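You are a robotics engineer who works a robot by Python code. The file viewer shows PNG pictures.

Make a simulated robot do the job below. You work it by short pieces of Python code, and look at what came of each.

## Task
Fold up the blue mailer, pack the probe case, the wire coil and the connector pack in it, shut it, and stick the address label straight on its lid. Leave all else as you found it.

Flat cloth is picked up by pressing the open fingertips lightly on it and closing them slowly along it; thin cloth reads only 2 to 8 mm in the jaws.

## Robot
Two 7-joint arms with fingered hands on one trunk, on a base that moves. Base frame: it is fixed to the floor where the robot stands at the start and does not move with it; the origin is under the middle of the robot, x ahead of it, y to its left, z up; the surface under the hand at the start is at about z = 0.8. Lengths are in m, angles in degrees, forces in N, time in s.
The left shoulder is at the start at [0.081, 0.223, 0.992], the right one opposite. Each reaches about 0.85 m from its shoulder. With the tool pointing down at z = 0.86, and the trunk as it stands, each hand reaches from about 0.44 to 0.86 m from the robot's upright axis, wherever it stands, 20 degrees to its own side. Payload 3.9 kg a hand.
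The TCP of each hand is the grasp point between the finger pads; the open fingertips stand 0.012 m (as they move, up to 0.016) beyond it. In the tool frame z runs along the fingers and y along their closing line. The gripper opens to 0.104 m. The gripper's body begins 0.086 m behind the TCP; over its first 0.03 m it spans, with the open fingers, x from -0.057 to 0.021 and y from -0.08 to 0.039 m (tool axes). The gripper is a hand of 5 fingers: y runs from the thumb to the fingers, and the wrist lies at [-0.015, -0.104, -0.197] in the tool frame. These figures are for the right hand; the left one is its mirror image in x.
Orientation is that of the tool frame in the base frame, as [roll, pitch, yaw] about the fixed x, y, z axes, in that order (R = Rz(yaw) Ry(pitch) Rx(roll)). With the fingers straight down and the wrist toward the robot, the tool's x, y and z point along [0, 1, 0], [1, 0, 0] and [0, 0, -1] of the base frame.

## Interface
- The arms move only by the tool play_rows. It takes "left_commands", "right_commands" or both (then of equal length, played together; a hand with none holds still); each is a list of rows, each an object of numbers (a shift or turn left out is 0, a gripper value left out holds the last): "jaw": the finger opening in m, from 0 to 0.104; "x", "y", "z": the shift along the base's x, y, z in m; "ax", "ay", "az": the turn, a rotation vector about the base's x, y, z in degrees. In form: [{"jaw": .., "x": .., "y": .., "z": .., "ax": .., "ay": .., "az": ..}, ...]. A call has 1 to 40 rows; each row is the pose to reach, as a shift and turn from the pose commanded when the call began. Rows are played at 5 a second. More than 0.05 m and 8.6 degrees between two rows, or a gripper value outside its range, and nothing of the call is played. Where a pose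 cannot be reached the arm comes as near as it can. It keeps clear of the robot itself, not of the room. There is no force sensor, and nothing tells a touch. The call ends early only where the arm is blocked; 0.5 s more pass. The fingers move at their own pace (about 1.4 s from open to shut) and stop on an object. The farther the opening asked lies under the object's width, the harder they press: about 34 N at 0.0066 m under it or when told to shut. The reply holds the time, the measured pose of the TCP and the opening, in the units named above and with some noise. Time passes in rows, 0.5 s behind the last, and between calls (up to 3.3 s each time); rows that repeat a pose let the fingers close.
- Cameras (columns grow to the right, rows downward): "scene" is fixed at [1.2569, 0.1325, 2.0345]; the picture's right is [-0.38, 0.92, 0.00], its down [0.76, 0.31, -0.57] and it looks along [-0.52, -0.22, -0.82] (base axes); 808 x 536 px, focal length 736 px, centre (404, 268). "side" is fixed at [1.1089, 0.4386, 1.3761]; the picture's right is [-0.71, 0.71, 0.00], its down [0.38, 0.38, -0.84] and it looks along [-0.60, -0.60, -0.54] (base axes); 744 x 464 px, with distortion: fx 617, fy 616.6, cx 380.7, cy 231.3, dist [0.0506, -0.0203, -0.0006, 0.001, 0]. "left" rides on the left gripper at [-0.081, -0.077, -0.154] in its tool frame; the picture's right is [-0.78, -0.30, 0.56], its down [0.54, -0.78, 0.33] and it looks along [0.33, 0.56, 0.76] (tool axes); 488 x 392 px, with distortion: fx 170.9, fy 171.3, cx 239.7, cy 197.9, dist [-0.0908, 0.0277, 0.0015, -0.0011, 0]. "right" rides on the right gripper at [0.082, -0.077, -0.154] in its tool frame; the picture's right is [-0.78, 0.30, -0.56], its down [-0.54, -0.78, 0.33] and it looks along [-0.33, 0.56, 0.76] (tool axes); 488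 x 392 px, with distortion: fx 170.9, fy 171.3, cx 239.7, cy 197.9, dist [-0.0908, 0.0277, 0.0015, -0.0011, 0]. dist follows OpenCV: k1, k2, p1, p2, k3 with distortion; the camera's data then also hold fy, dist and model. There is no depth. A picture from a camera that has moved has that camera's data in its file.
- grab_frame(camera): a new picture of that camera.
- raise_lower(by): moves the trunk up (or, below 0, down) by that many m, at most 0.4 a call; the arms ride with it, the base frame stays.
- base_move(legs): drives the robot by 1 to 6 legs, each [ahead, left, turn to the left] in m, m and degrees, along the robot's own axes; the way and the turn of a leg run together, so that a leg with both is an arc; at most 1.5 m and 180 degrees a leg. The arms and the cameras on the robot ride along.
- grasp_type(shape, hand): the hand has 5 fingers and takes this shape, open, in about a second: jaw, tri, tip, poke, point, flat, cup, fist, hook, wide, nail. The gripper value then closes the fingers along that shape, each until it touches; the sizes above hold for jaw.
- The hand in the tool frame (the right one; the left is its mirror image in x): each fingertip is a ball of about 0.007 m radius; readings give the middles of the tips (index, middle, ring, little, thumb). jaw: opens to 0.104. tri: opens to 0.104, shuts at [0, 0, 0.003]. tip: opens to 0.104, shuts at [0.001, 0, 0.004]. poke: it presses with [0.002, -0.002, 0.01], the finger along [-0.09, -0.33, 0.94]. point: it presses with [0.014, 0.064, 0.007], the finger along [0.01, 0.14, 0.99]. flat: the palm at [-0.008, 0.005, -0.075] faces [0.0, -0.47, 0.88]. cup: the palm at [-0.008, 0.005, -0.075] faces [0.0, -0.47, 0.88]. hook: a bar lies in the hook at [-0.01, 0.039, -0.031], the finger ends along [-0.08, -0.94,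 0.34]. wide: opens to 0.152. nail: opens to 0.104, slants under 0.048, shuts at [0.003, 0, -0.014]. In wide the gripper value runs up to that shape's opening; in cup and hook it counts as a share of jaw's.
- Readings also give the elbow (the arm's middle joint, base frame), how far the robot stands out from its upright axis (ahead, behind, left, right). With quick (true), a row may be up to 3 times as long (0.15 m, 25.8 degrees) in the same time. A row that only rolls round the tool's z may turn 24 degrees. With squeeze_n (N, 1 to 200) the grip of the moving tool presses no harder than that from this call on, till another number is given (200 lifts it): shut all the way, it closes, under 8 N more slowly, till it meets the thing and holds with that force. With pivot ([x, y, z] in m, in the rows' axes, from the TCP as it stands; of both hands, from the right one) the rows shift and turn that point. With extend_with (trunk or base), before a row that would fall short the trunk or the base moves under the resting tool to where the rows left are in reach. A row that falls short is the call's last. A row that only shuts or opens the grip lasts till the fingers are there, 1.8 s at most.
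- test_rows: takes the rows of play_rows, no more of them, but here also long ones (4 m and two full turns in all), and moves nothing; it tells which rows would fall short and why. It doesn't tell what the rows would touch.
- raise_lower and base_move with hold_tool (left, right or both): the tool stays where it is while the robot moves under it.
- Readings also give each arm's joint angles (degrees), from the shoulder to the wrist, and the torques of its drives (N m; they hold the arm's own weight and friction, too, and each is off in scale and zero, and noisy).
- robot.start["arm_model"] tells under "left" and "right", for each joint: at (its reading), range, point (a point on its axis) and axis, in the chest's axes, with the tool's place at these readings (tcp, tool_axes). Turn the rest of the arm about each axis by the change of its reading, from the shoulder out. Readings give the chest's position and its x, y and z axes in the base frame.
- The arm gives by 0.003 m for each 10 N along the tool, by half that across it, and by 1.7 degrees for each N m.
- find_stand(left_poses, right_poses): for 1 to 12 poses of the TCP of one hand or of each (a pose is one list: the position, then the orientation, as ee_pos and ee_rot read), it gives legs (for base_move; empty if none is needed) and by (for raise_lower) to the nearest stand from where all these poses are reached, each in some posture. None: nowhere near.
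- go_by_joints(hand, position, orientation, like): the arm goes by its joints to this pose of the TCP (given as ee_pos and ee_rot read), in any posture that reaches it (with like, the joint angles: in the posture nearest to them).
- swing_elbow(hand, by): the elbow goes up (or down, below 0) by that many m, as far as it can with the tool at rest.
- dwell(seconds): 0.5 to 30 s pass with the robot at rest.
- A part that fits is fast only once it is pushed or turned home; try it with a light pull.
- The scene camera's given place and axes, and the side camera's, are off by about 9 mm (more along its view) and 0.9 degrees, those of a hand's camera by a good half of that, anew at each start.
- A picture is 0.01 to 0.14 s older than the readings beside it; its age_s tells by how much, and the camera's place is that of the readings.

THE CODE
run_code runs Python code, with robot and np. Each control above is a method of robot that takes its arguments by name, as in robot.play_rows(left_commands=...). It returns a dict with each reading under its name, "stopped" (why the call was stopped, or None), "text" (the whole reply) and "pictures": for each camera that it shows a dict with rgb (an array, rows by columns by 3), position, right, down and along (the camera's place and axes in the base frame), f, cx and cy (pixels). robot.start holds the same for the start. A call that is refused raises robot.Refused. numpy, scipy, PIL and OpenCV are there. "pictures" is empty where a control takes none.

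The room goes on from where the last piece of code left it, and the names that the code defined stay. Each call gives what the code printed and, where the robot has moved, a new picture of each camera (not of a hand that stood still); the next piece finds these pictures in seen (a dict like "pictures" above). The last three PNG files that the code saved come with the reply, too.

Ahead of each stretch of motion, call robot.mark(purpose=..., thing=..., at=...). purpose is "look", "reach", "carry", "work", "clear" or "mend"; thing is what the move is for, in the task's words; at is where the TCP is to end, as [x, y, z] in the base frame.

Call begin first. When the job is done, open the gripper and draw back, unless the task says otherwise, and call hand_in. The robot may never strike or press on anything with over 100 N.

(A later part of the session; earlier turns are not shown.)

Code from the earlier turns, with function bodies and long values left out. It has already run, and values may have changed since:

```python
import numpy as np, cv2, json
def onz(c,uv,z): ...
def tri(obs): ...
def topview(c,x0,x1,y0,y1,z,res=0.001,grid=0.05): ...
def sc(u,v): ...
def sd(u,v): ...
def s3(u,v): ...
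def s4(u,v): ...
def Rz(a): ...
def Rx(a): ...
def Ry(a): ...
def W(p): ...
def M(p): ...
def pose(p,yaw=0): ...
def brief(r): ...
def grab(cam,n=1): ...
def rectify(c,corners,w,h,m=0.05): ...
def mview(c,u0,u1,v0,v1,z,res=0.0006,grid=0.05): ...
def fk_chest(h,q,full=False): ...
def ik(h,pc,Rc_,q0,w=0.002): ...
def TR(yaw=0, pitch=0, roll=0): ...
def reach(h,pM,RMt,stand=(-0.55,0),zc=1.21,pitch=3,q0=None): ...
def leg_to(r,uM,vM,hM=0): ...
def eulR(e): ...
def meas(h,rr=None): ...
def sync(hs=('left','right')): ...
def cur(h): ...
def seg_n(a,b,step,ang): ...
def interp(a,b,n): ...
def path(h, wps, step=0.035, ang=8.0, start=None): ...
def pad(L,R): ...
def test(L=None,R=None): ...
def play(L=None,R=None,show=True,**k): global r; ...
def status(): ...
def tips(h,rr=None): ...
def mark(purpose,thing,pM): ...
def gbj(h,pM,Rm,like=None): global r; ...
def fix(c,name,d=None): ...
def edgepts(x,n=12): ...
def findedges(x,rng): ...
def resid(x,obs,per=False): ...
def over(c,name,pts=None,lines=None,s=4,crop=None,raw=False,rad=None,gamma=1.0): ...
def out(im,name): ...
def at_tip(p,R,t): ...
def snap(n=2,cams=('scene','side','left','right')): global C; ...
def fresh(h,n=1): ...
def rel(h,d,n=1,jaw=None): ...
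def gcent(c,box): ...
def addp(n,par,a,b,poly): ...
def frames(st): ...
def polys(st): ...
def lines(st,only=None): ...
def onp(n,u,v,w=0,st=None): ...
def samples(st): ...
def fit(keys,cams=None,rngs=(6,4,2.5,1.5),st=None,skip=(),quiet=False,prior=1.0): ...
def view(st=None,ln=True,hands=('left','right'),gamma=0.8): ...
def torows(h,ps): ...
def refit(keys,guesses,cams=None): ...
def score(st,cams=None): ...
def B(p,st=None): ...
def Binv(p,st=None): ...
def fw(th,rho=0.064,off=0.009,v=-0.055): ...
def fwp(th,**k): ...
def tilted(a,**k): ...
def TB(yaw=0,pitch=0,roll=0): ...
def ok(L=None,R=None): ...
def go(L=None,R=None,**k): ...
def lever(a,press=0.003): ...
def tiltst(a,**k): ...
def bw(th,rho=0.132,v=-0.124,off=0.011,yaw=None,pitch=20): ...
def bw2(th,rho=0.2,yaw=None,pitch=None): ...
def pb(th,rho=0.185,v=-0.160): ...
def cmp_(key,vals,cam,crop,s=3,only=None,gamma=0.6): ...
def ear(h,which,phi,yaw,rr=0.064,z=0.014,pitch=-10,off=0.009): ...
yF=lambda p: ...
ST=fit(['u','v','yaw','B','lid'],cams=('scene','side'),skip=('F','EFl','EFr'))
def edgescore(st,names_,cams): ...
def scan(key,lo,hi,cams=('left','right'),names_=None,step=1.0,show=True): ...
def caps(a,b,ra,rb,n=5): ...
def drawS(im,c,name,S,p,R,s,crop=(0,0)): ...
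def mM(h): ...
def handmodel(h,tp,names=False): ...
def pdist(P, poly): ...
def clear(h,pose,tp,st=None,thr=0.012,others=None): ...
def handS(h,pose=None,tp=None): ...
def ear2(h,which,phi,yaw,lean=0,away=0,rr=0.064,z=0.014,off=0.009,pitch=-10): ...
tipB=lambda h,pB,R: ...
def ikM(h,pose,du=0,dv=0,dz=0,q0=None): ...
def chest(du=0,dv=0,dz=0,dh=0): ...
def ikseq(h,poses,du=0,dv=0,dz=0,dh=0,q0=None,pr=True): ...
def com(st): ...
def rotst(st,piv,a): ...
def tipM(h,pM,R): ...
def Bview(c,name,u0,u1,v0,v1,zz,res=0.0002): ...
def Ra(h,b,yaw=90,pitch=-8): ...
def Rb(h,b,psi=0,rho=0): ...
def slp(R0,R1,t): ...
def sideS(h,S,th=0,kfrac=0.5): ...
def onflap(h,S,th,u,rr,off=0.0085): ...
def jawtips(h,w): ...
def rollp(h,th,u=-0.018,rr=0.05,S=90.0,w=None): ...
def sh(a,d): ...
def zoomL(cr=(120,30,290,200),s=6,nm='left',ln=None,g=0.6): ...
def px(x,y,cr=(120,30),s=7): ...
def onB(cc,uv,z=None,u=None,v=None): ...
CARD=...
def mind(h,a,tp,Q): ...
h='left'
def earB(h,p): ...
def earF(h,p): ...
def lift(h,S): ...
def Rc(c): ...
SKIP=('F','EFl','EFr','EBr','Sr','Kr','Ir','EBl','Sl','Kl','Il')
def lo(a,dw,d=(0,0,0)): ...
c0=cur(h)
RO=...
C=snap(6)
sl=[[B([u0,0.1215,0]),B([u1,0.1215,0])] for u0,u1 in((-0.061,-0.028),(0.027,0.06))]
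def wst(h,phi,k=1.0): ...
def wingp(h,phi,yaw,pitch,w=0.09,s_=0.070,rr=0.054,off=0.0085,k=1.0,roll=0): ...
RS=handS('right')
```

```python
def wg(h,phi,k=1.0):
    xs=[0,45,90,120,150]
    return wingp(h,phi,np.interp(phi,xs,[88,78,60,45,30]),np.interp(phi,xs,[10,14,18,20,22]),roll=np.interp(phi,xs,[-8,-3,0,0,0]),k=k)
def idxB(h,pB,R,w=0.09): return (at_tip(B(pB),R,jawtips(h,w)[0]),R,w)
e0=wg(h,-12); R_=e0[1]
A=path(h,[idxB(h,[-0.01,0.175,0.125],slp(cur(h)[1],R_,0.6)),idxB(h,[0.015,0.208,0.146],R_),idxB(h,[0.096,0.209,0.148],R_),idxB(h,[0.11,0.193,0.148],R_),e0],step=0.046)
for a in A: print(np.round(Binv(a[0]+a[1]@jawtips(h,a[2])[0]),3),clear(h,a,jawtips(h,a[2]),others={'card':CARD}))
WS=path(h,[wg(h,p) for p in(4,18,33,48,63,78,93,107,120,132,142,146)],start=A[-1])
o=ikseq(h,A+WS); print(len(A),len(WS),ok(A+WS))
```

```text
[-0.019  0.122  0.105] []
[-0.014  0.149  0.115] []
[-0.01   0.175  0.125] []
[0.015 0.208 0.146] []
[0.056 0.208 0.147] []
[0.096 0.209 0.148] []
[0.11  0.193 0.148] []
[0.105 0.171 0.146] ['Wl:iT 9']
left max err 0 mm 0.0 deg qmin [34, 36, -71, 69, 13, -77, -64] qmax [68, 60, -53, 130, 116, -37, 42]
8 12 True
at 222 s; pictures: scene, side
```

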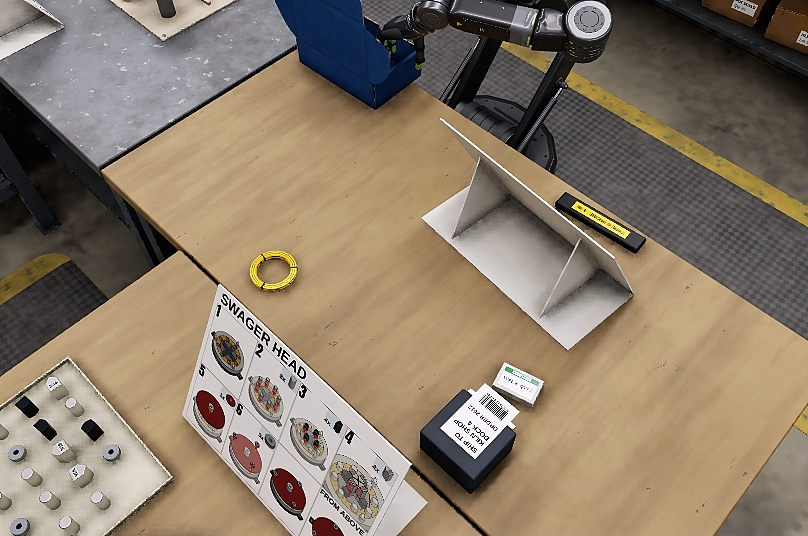

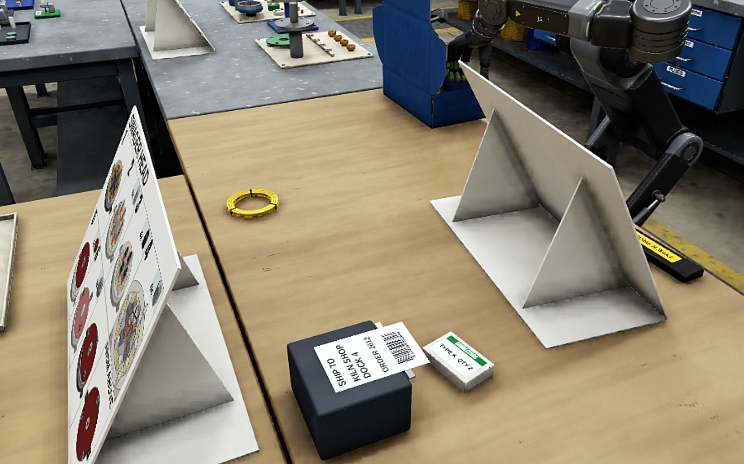

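```python
mark('work','left wing of the lid',WS[-1][0])
play(A+WS[:4])
C=snap(3); S_=wst(h,48)
S_=refit(['u','v','yaw','B','lid','Wl'],[{**S_,'lid':l,'Wl':w_} for l in(0,6,12,18) for w_ in(25,35,48,60)],cams=('scene','side')); view(S_)
```

```text
t 225.6 stopped: None
left M [-0.1168, 0.1484, 0.1332] err mm [1.9, 2.5, -0.3] deg [0.2, 0.3, 0.3] w 0.0885 jaw q [57, 57, -63, 105, 105, -50, -43] tau [9.57, 2.09, 6.23, 3.78, 1.33, 0.49, 0.05] elb [-0.4, 0.49, 0.31]
right M [-0.1415, -0.111, 0.01] err mm [7.5, 2.6, 9.0] deg [1.1, -0.4, -0.9] w 0.0879 jaw q [62, 45, -85, 96, 97, -48, -53] tau [7.21, 1.38, -0.45, 0.22, -0.95, -0.71, -0.19] elb [-0.36, -0.44, 0.29]
{'u': -0.1443, 'v': -0.0681, 'yaw': 2.52, 'B': (90.8, 79), 'lid': (11.3, 4), 'Wl': (33.7, 11)} [('scene', 125, 0.16), ('side', 150, 0.16)]
at 227 s; pictures: scene, left, side, a.png, b.png, c.png
```

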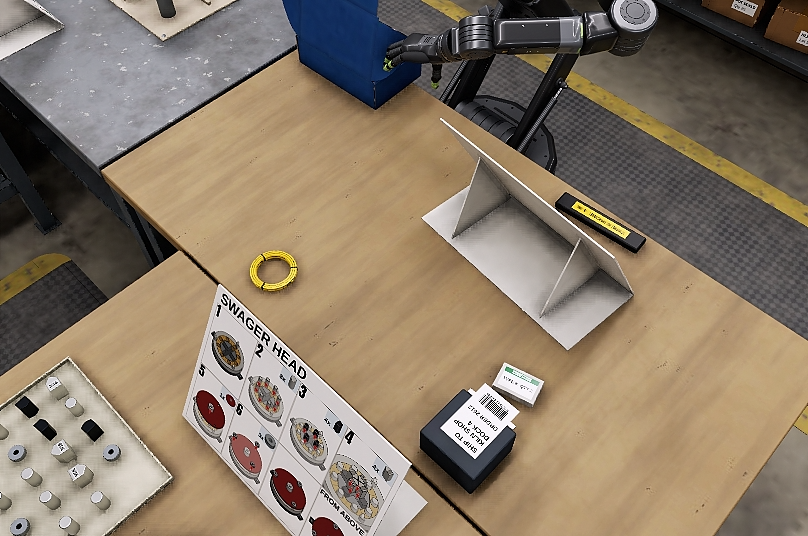

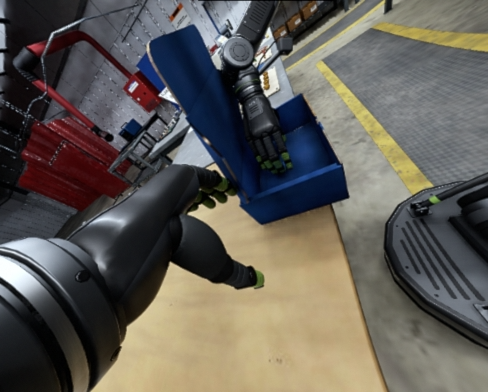

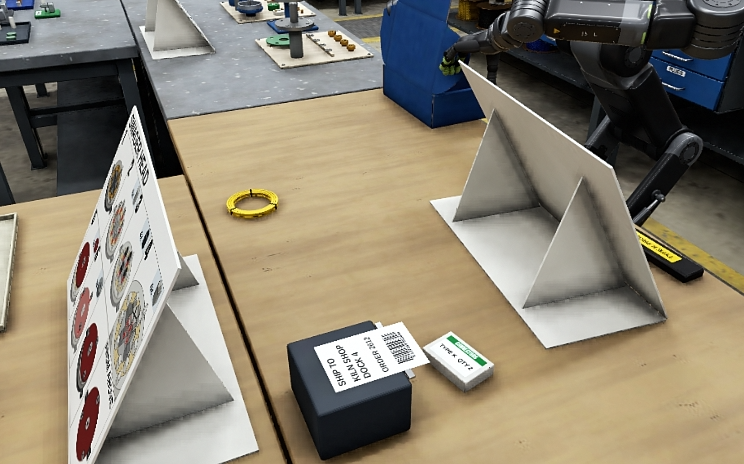

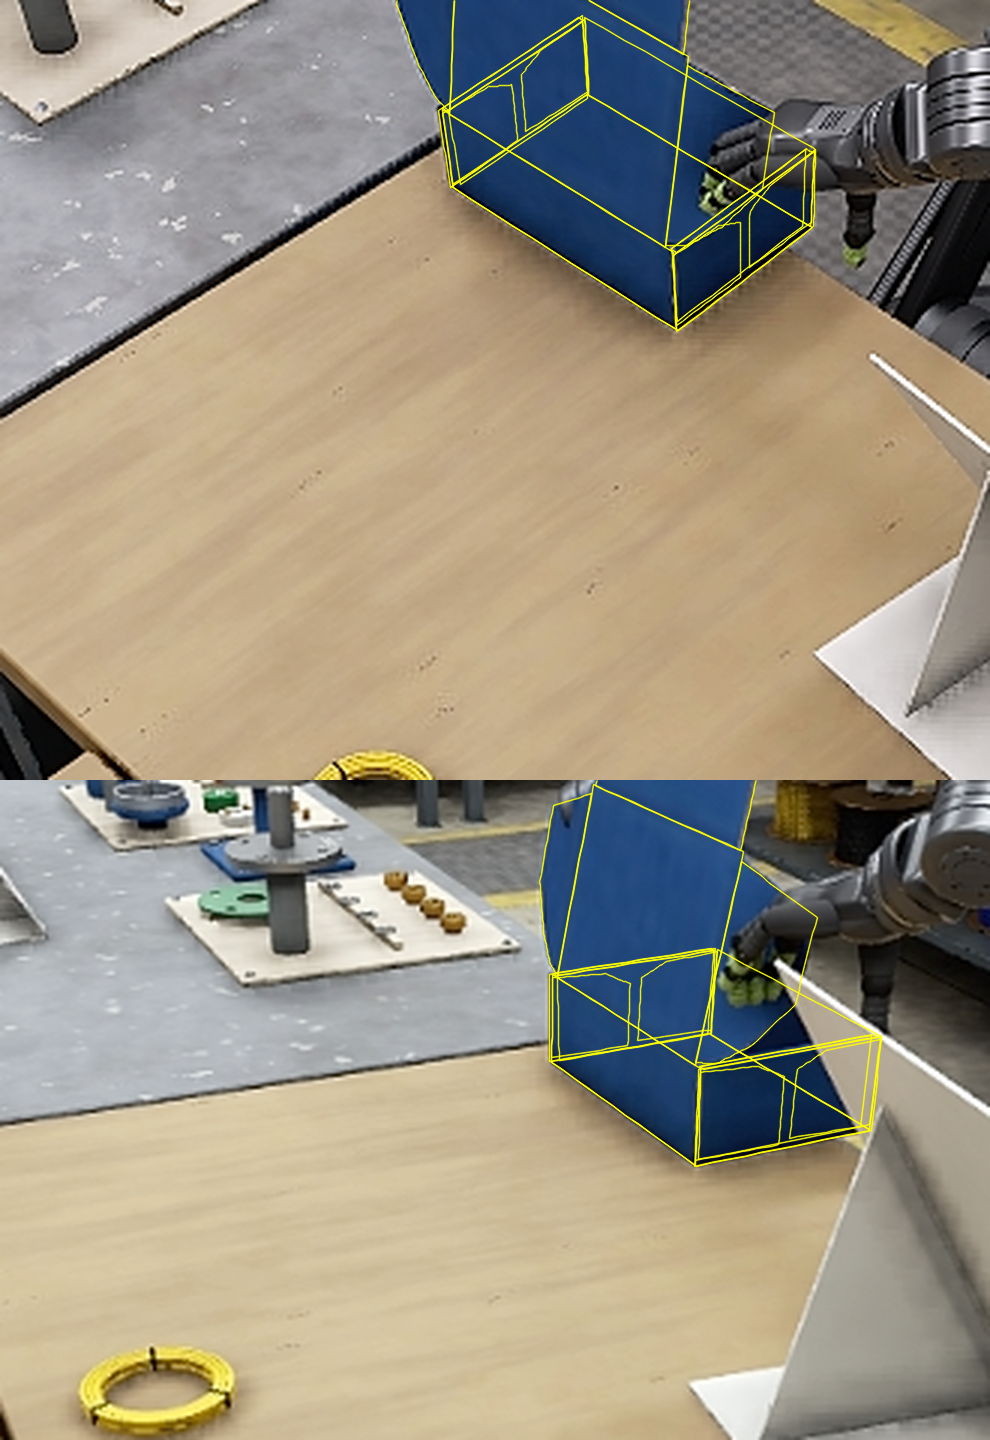

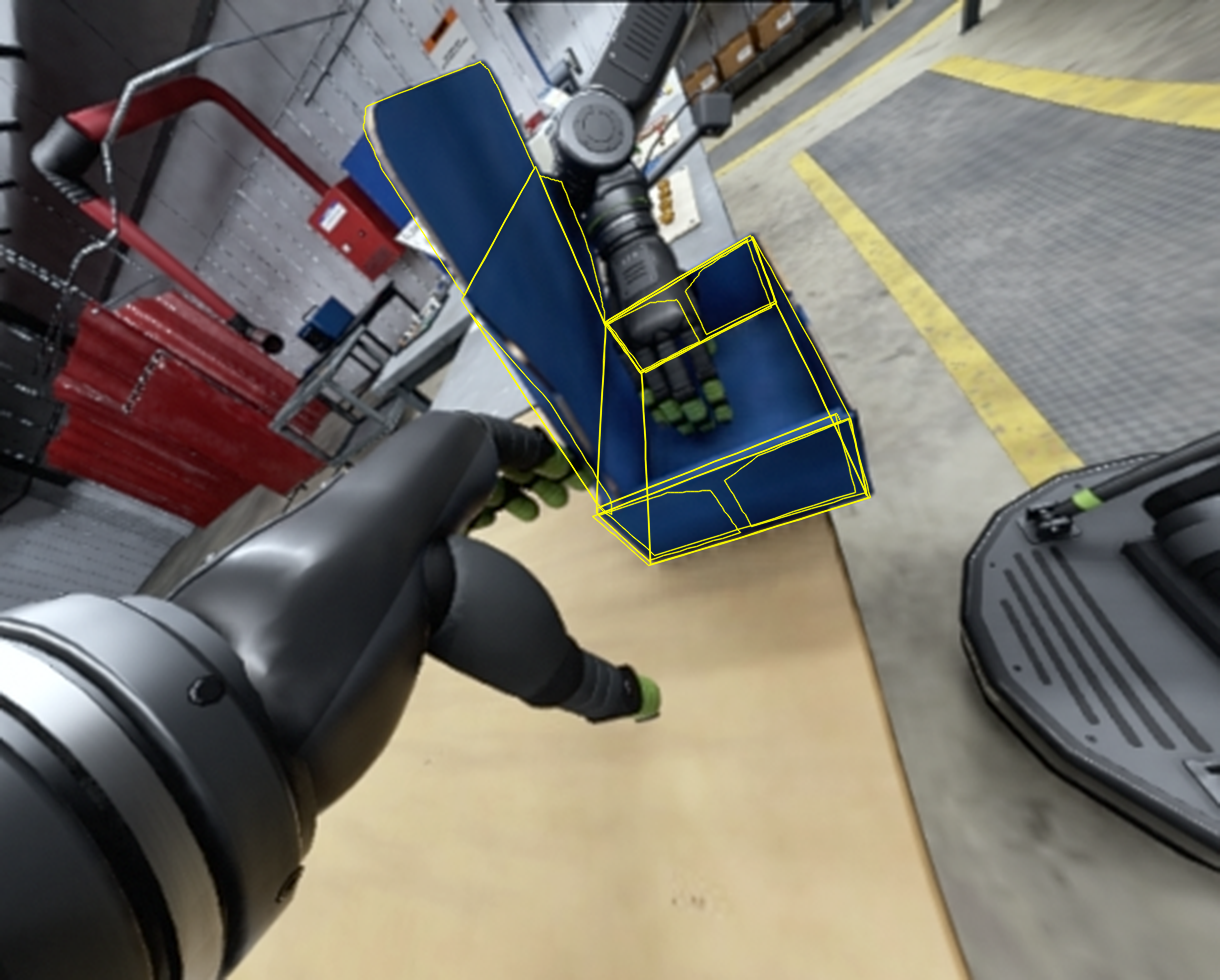

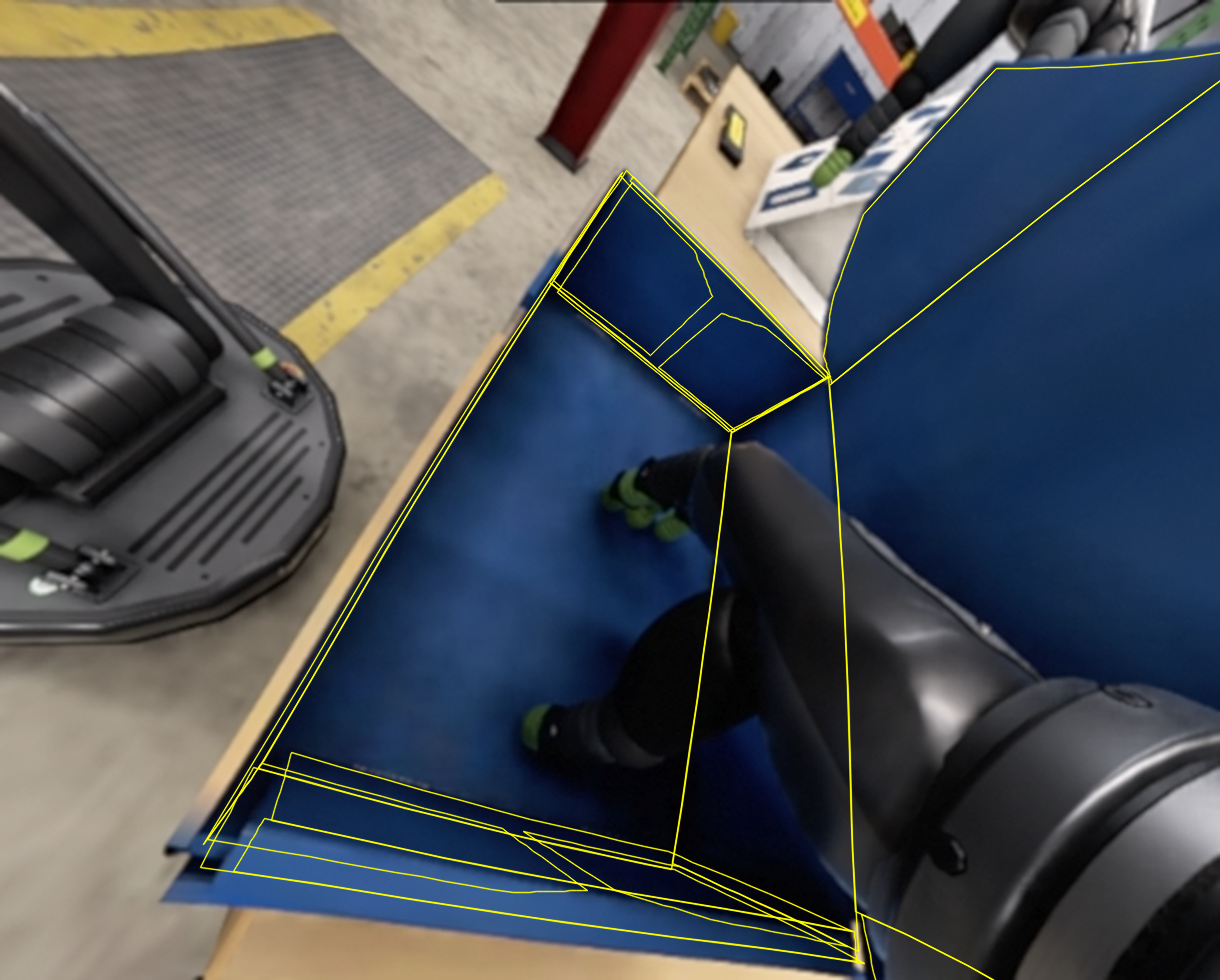

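```python
play(WS[4:])
C=snap(3); S_=wst(h,140)
S_=refit(['u','v','yaw','B','lid'],[{**S_,'lid':l} for l in(-12,-6,0,6)],cams=('scene','side'))
ST0=dict(ST); ST.update(S_); scan('Wl',100,170,cams=('left','right')); view(); print(Binv(tips('left')[0]))
```

```text
t 231.1 stopped: None
left M [-0.122, 0.0477, 0.1376] err mm [2.4, 4.3, 1.0] deg [-0.6, 0.0, 0.4] w 0.0891 jaw q [41, 40, -60, 129, 13, -64, 49] tau [8.81, -0.13, 4.44, 3.9, -0.59, 1.07, 0.09] elb [-0.4, 0.42, 0.21]
right M [-0.1416, -0.1109, 0.0101] err mm [7.4, 2.7, 9.1] deg [1.1, -0.5, -1.0] w 0.0887 jaw q [62, 45, -85, 96, 97, -48, -53] tau [6.07, 1.58, 0.07, 1.01, -0.62, -0.81, -0.34] elb [-0.36, -0.44, 0.29]
{'u': -0.1434, 'v': -0.0683, 'yaw': 2.22, 'B': (85.1, 46), 'lid': (-10.9, 4)} [('scene', 114, 0.42), ('side', 134, 0.14)]
Wl 144.0 score 49.5 median 39.7
[0.06578379 0.08472793 0.15308322]
at 232 s; pictures: scene, left, side, a.png, b.png, c.png
```

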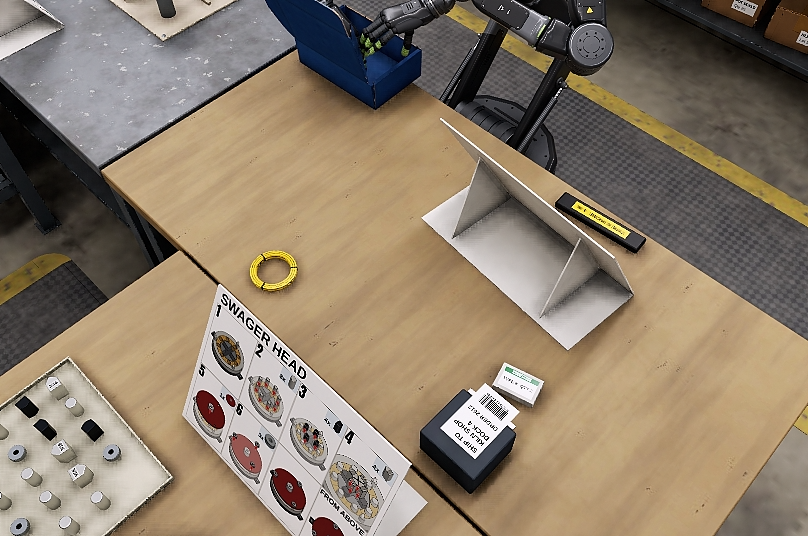

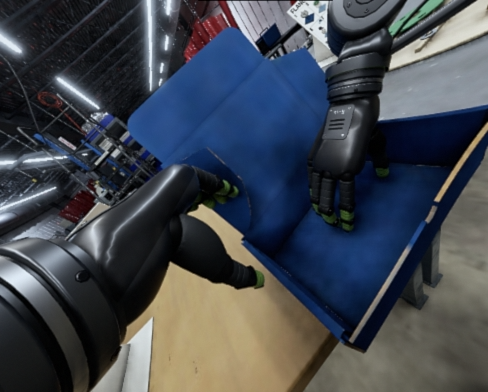

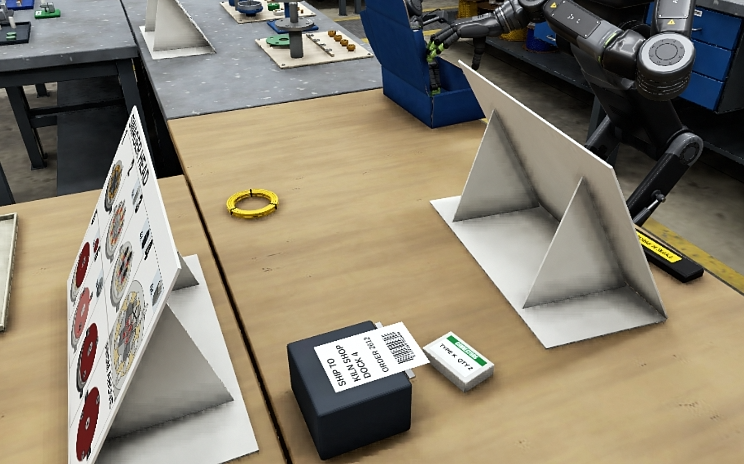

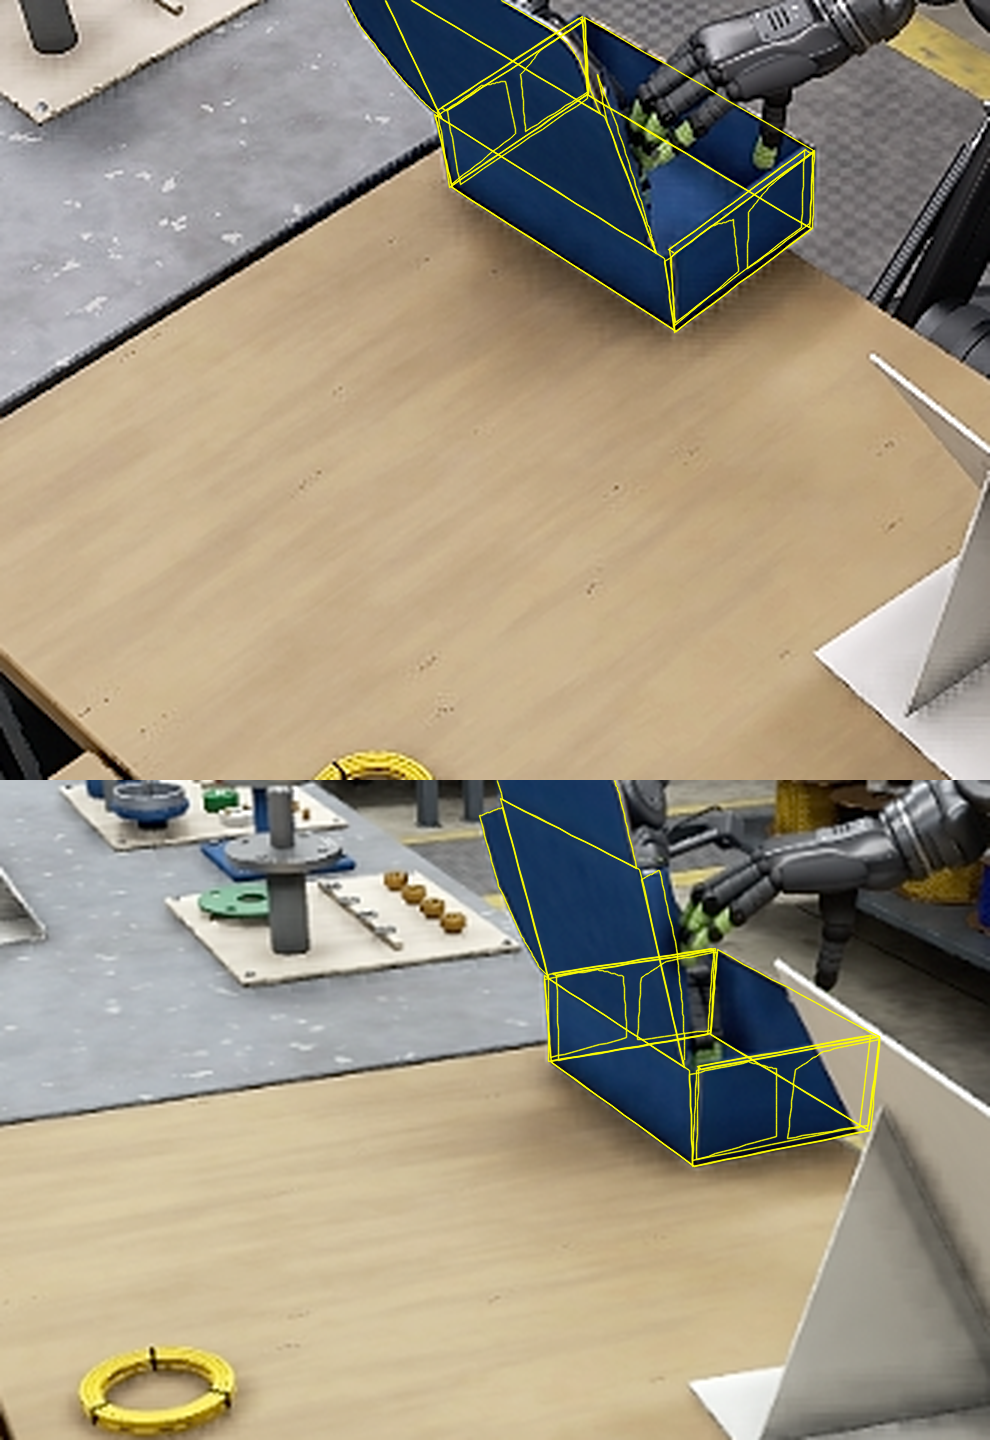

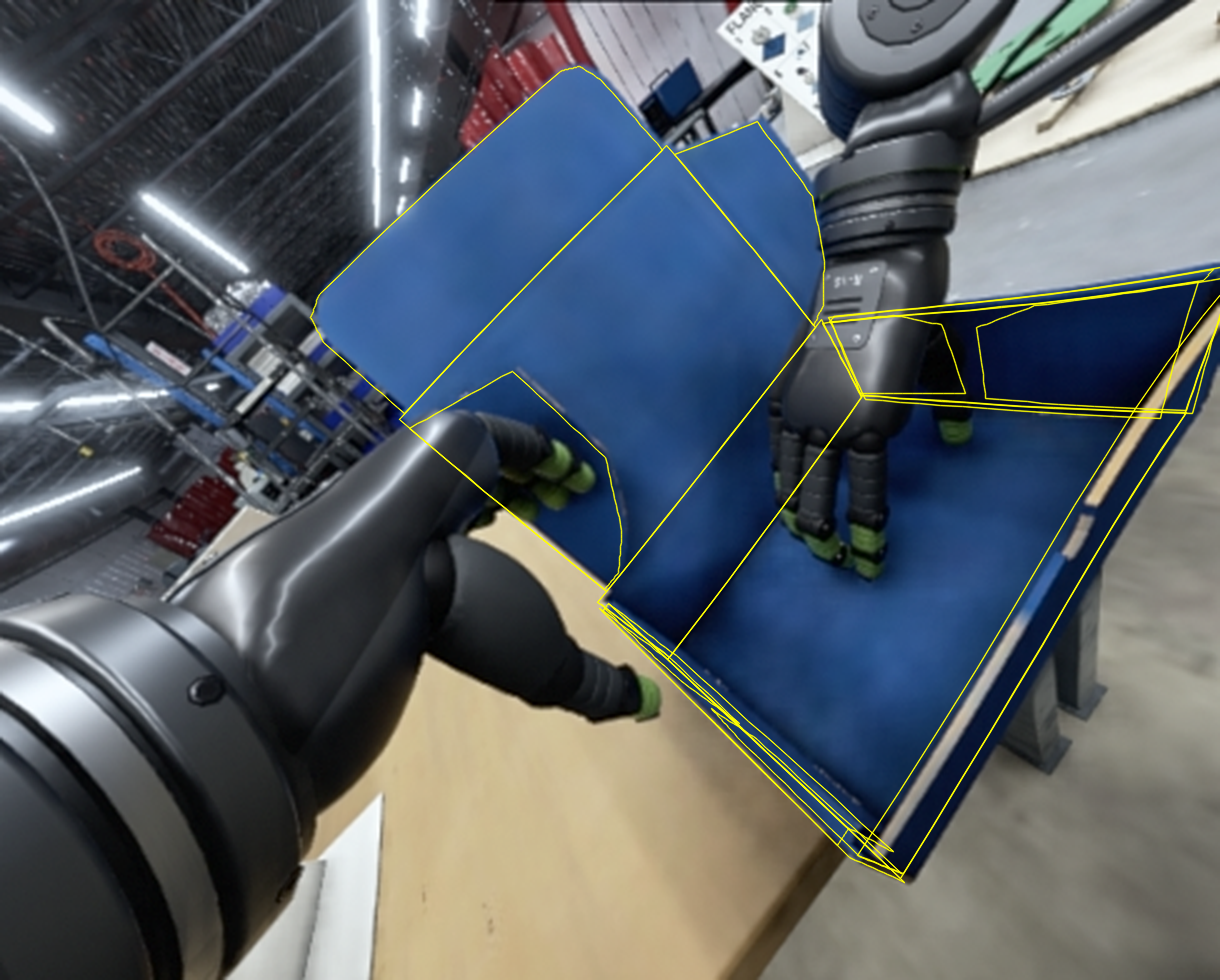

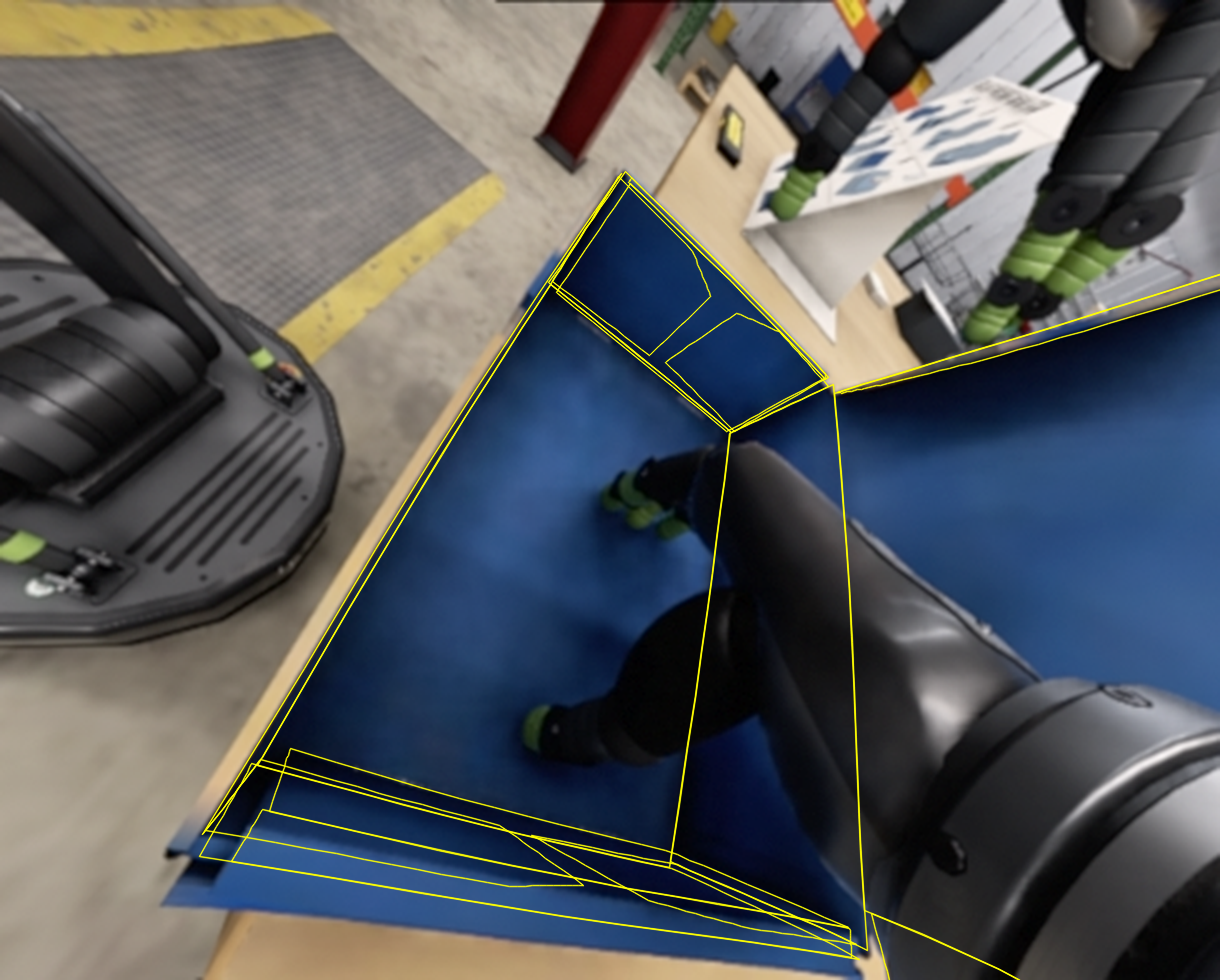

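```python
ST.update(B=87.5,lid=0,Wl=97)
HL=(B([-0.004,0.035,0.0115-0.0105]),TB(-45),0.096)
L1=path('left',[wg('left',p) for p in(132,114,96)],ang=8.4)
Rl=TB(-48,8)
L1=path('left',[wingp('left',132,36,20),wingp('left',112,42,18),wingp('left',88,45,16,rr=0.062),idxB('left',[-0.022,0.125,0.14],TB(-45,10))],step=0.04,ang=8.4)
L2=path('left',[idxB('left',[-0.022,0.06,0.115],TB(-45,4)),(B([-0.012,0.04,0.09]),TB(-45,0),0.096),(HL[0]+[0,0,0.016],None,None),(*HL,-3)],start=L1[-1],step=0.045)
h='right'; e0=wg(h,-12); R_=e0[1]; c0=cur(h)
R1=path(h,[(c0[0]+[-0.004,0,0.016],None,None,-2),(B([0,-0.047,0.1]),TB(90,0),0.09),idxB(h,[-0.01,-0.09,0.125],slp(c0[1],R_,0.5)),idxB(h,[0.012,-0.208,0.146],R_),idxB(h,[0.096,-0.209,0.148],R_),idxB(h,[0.11,-0.193,0.148],R_),e0],step=0.047)
RR=[c0]*2+R1; LL=L1+L2
print(len(L1),len(L2),len(R1))
for i in range(max(len(LL),len(RR))):
    a=LL[min(i,len(LL)-1)]; b=RR[min(i,len(RR)-1)]
    print(i,np.round(Binv(a[0]),3),np.round(Binv(b[0]),3),clear('left',a,jawtips('left',a[2]),thr=0.008,others={'R':handS('right',b,jawtips('right',b[2]))}),clear('right',b,jawtips('right',b[2]),thr=0.008))
WS=path(h,[wg(h,p) for p in(4,18,33,48,63,78,93,107,120,132,142,146)],start=R1[-1])
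o=ikseq(h,R1+WS); o=ikseq('left',LL); print(ok(LL,RR+WS))
```

```text
5 9 14
0 [0.016 0.125 0.139] [-0.007 -0.045  0.001] ['Wl:m1 -10'] ['base:tT -8']
1 [0.007 0.147 0.139] [-0.007 -0.045  0.001] ['Wl:i2 -10'] ['base:tT -8']
2 [-0.007  0.172  0.138] [-0.009 -0.045  0.008] [] ['base:iT -2']
3 [-0.031  0.169  0.136] [-0.011 -0.045  0.016] [] ['base:iT 6']
4 [-0.054  0.167  0.135] [-0.006 -0.046  0.058] [] []
5 [-0.054  0.134  0.125] [-0.    -0.047  0.1  ] [] []
6 [-0.054  0.102  0.115] [-0.001 -0.079  0.108] [] []
7 [-0.033  0.071  0.103] [-0.003 -0.111  0.116] [] []
8 [-0.012  0.04   0.09 ] [-0.004 -0.143  0.124] [] []
9 [-0.008  0.038  0.054] [ 0.003 -0.182  0.129] [] []
10 [-0.004  0.035  0.017] [ 0.01  -0.221  0.135] ['base:iT 6'] []
11 [-0.004  0.035  0.012] [ 0.017 -0.26   0.14 ] ['base:iT 1'] []
12 [-0.004  0.035  0.006] [ 0.059 -0.261  0.141] ['base:iT -5'] []
13 [-0.004  0.035  0.001] [ 0.101 -0.261  0.142] ['base:tT -8'] []
14 [-0.004  0.035  0.001] [ 0.115 -0.245  0.142] ['base:tT -8'] []
15 [-0.004  0.035  0.001] [ 0.111 -0.223  0.14 ] ['base:tT -8'] []
right max err 0 mm 0.0 deg qmin [43, 39, -86, 37, 35, -95, -91] qmax [78, 76, -60, 126, 130, -21, 38]
left max err 0 mm 0.0 deg qmin [43, 23, -76, 104, 20, -75, 34] qmax [54, 57, -61, 139, 37, -49, 45]
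right hand would fall short: row 14, 15 (row 14: the arm is stretched; short by 0.003 m and 0.0 degrees; another posture of the arm reaches the last pose; with extend_with the robot looks for a place from which the rows are in reach) []
False
at 234 s; pictures: scene, side
```

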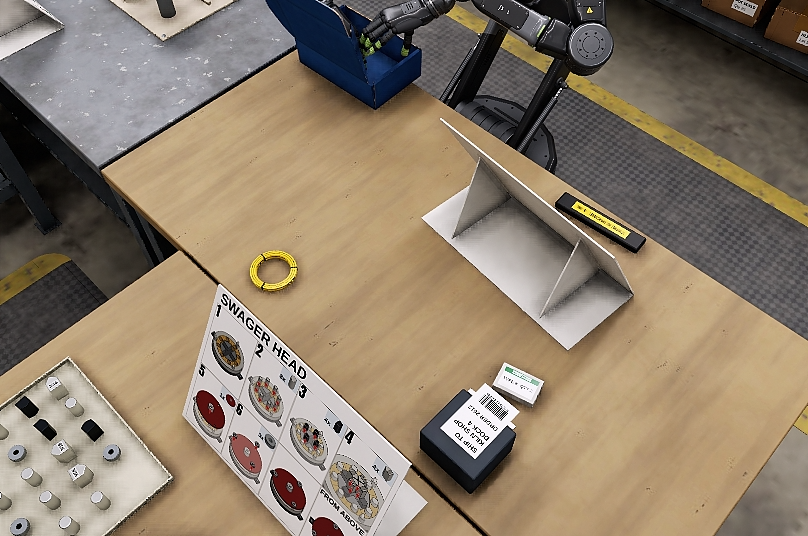

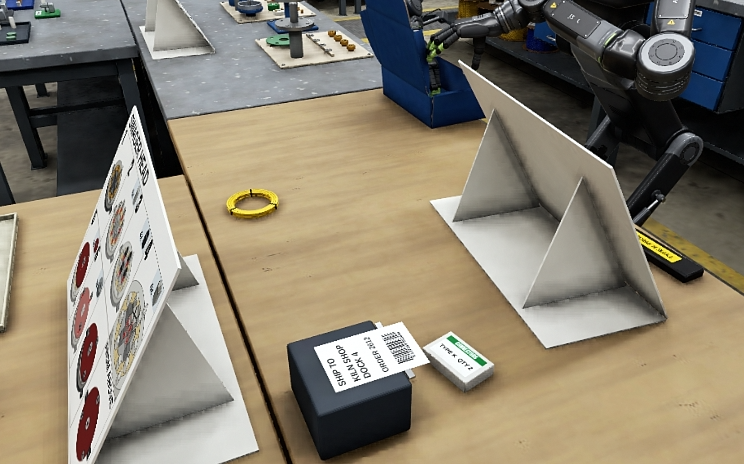

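```python
def wg(h,phi,k=1.0):
    xs=[0,45,90,120,150]
    return wingp(h,phi,np.interp(phi,xs,[80,75,60,45,30]),np.interp(phi,xs,[12,14,18,20,22]),roll=np.interp(phi,xs,[-8,-3,0,0,0]),k=k)
e0=wg(h,-12); R_=e0[1]; print(clear(h,wg(h,0),jawtips(h,0.09)))
R1=path(h,[(c0[0]+[-0.002,0,0.016],None,None,-2),(B([-0.003,-0.047,0.1]),TB(90,0),0.09),idxB(h,[-0.01,-0.09,0.125],slp(c0[1],R_,0.5)),idxB(h,[0.012,-0.21,0.146],R_),idxB(h,[0.096,-0.211,0.147],R_),idxB(h,[0.11,-0.195,0.147],R_),e0],step=0.047)
for b in R1[8:]: print(clear('right',b,jawtips('right',b[2])))
RR=[c0]*3+R1
mark('reach','right wing of the lid',R1[-1][0])
go(LL,RR)
C=snap(3)
ST.update(refit(['u','v','yaw','B','lid'],[{**ST,'lid':l} for l in(-6,0,6)],cams=('scene','side'))); scan('Wl',70,130,cams=('left','right','scene','side')); view()
```

```text
['Wr:i1 -1']
[]
[]
[]
[]
[]
['Wr:i1 9']
t 239.3 stopped: None
left M [-0.1438, -0.0348, 0.0108] err mm [4.9, -1.4, 9.3] deg [-0.9, -1.3, 0.2] w 0.0953 jaw q [48, 24, -75, 106, 27, -63, 37] tau [6.46, 0.42, 1.26, 0.48, 0.04, -0.13, 0.02] elb [-0.34, 0.34, 0.19]
right M [-0.0321, -0.2853, 0.1399] err mm [-1.4, 2.0, 1.6] deg [-0.3, 0.3, 0.2] w 0.0875 jaw q [75, 48, -74, 57, 128, -82, -79] tau [16.66, 1.62, 6.92, 2.53, 1.45, 0.02, -0.14] elb [-0.34, -0.45, 0.34]
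{'u': -0.1438, 'v': -0.0685, 'yaw': 2.13, 'B': (84.8, 50), 'lid': (-2.0, 4)} [('scene', 124, 0.39), ('side', 146, 0.16)]
Wl 106.0 score 91.4 median 74.4
at 239 s; pictures: scene, right, left, side, a.png, b.png, c.png
```

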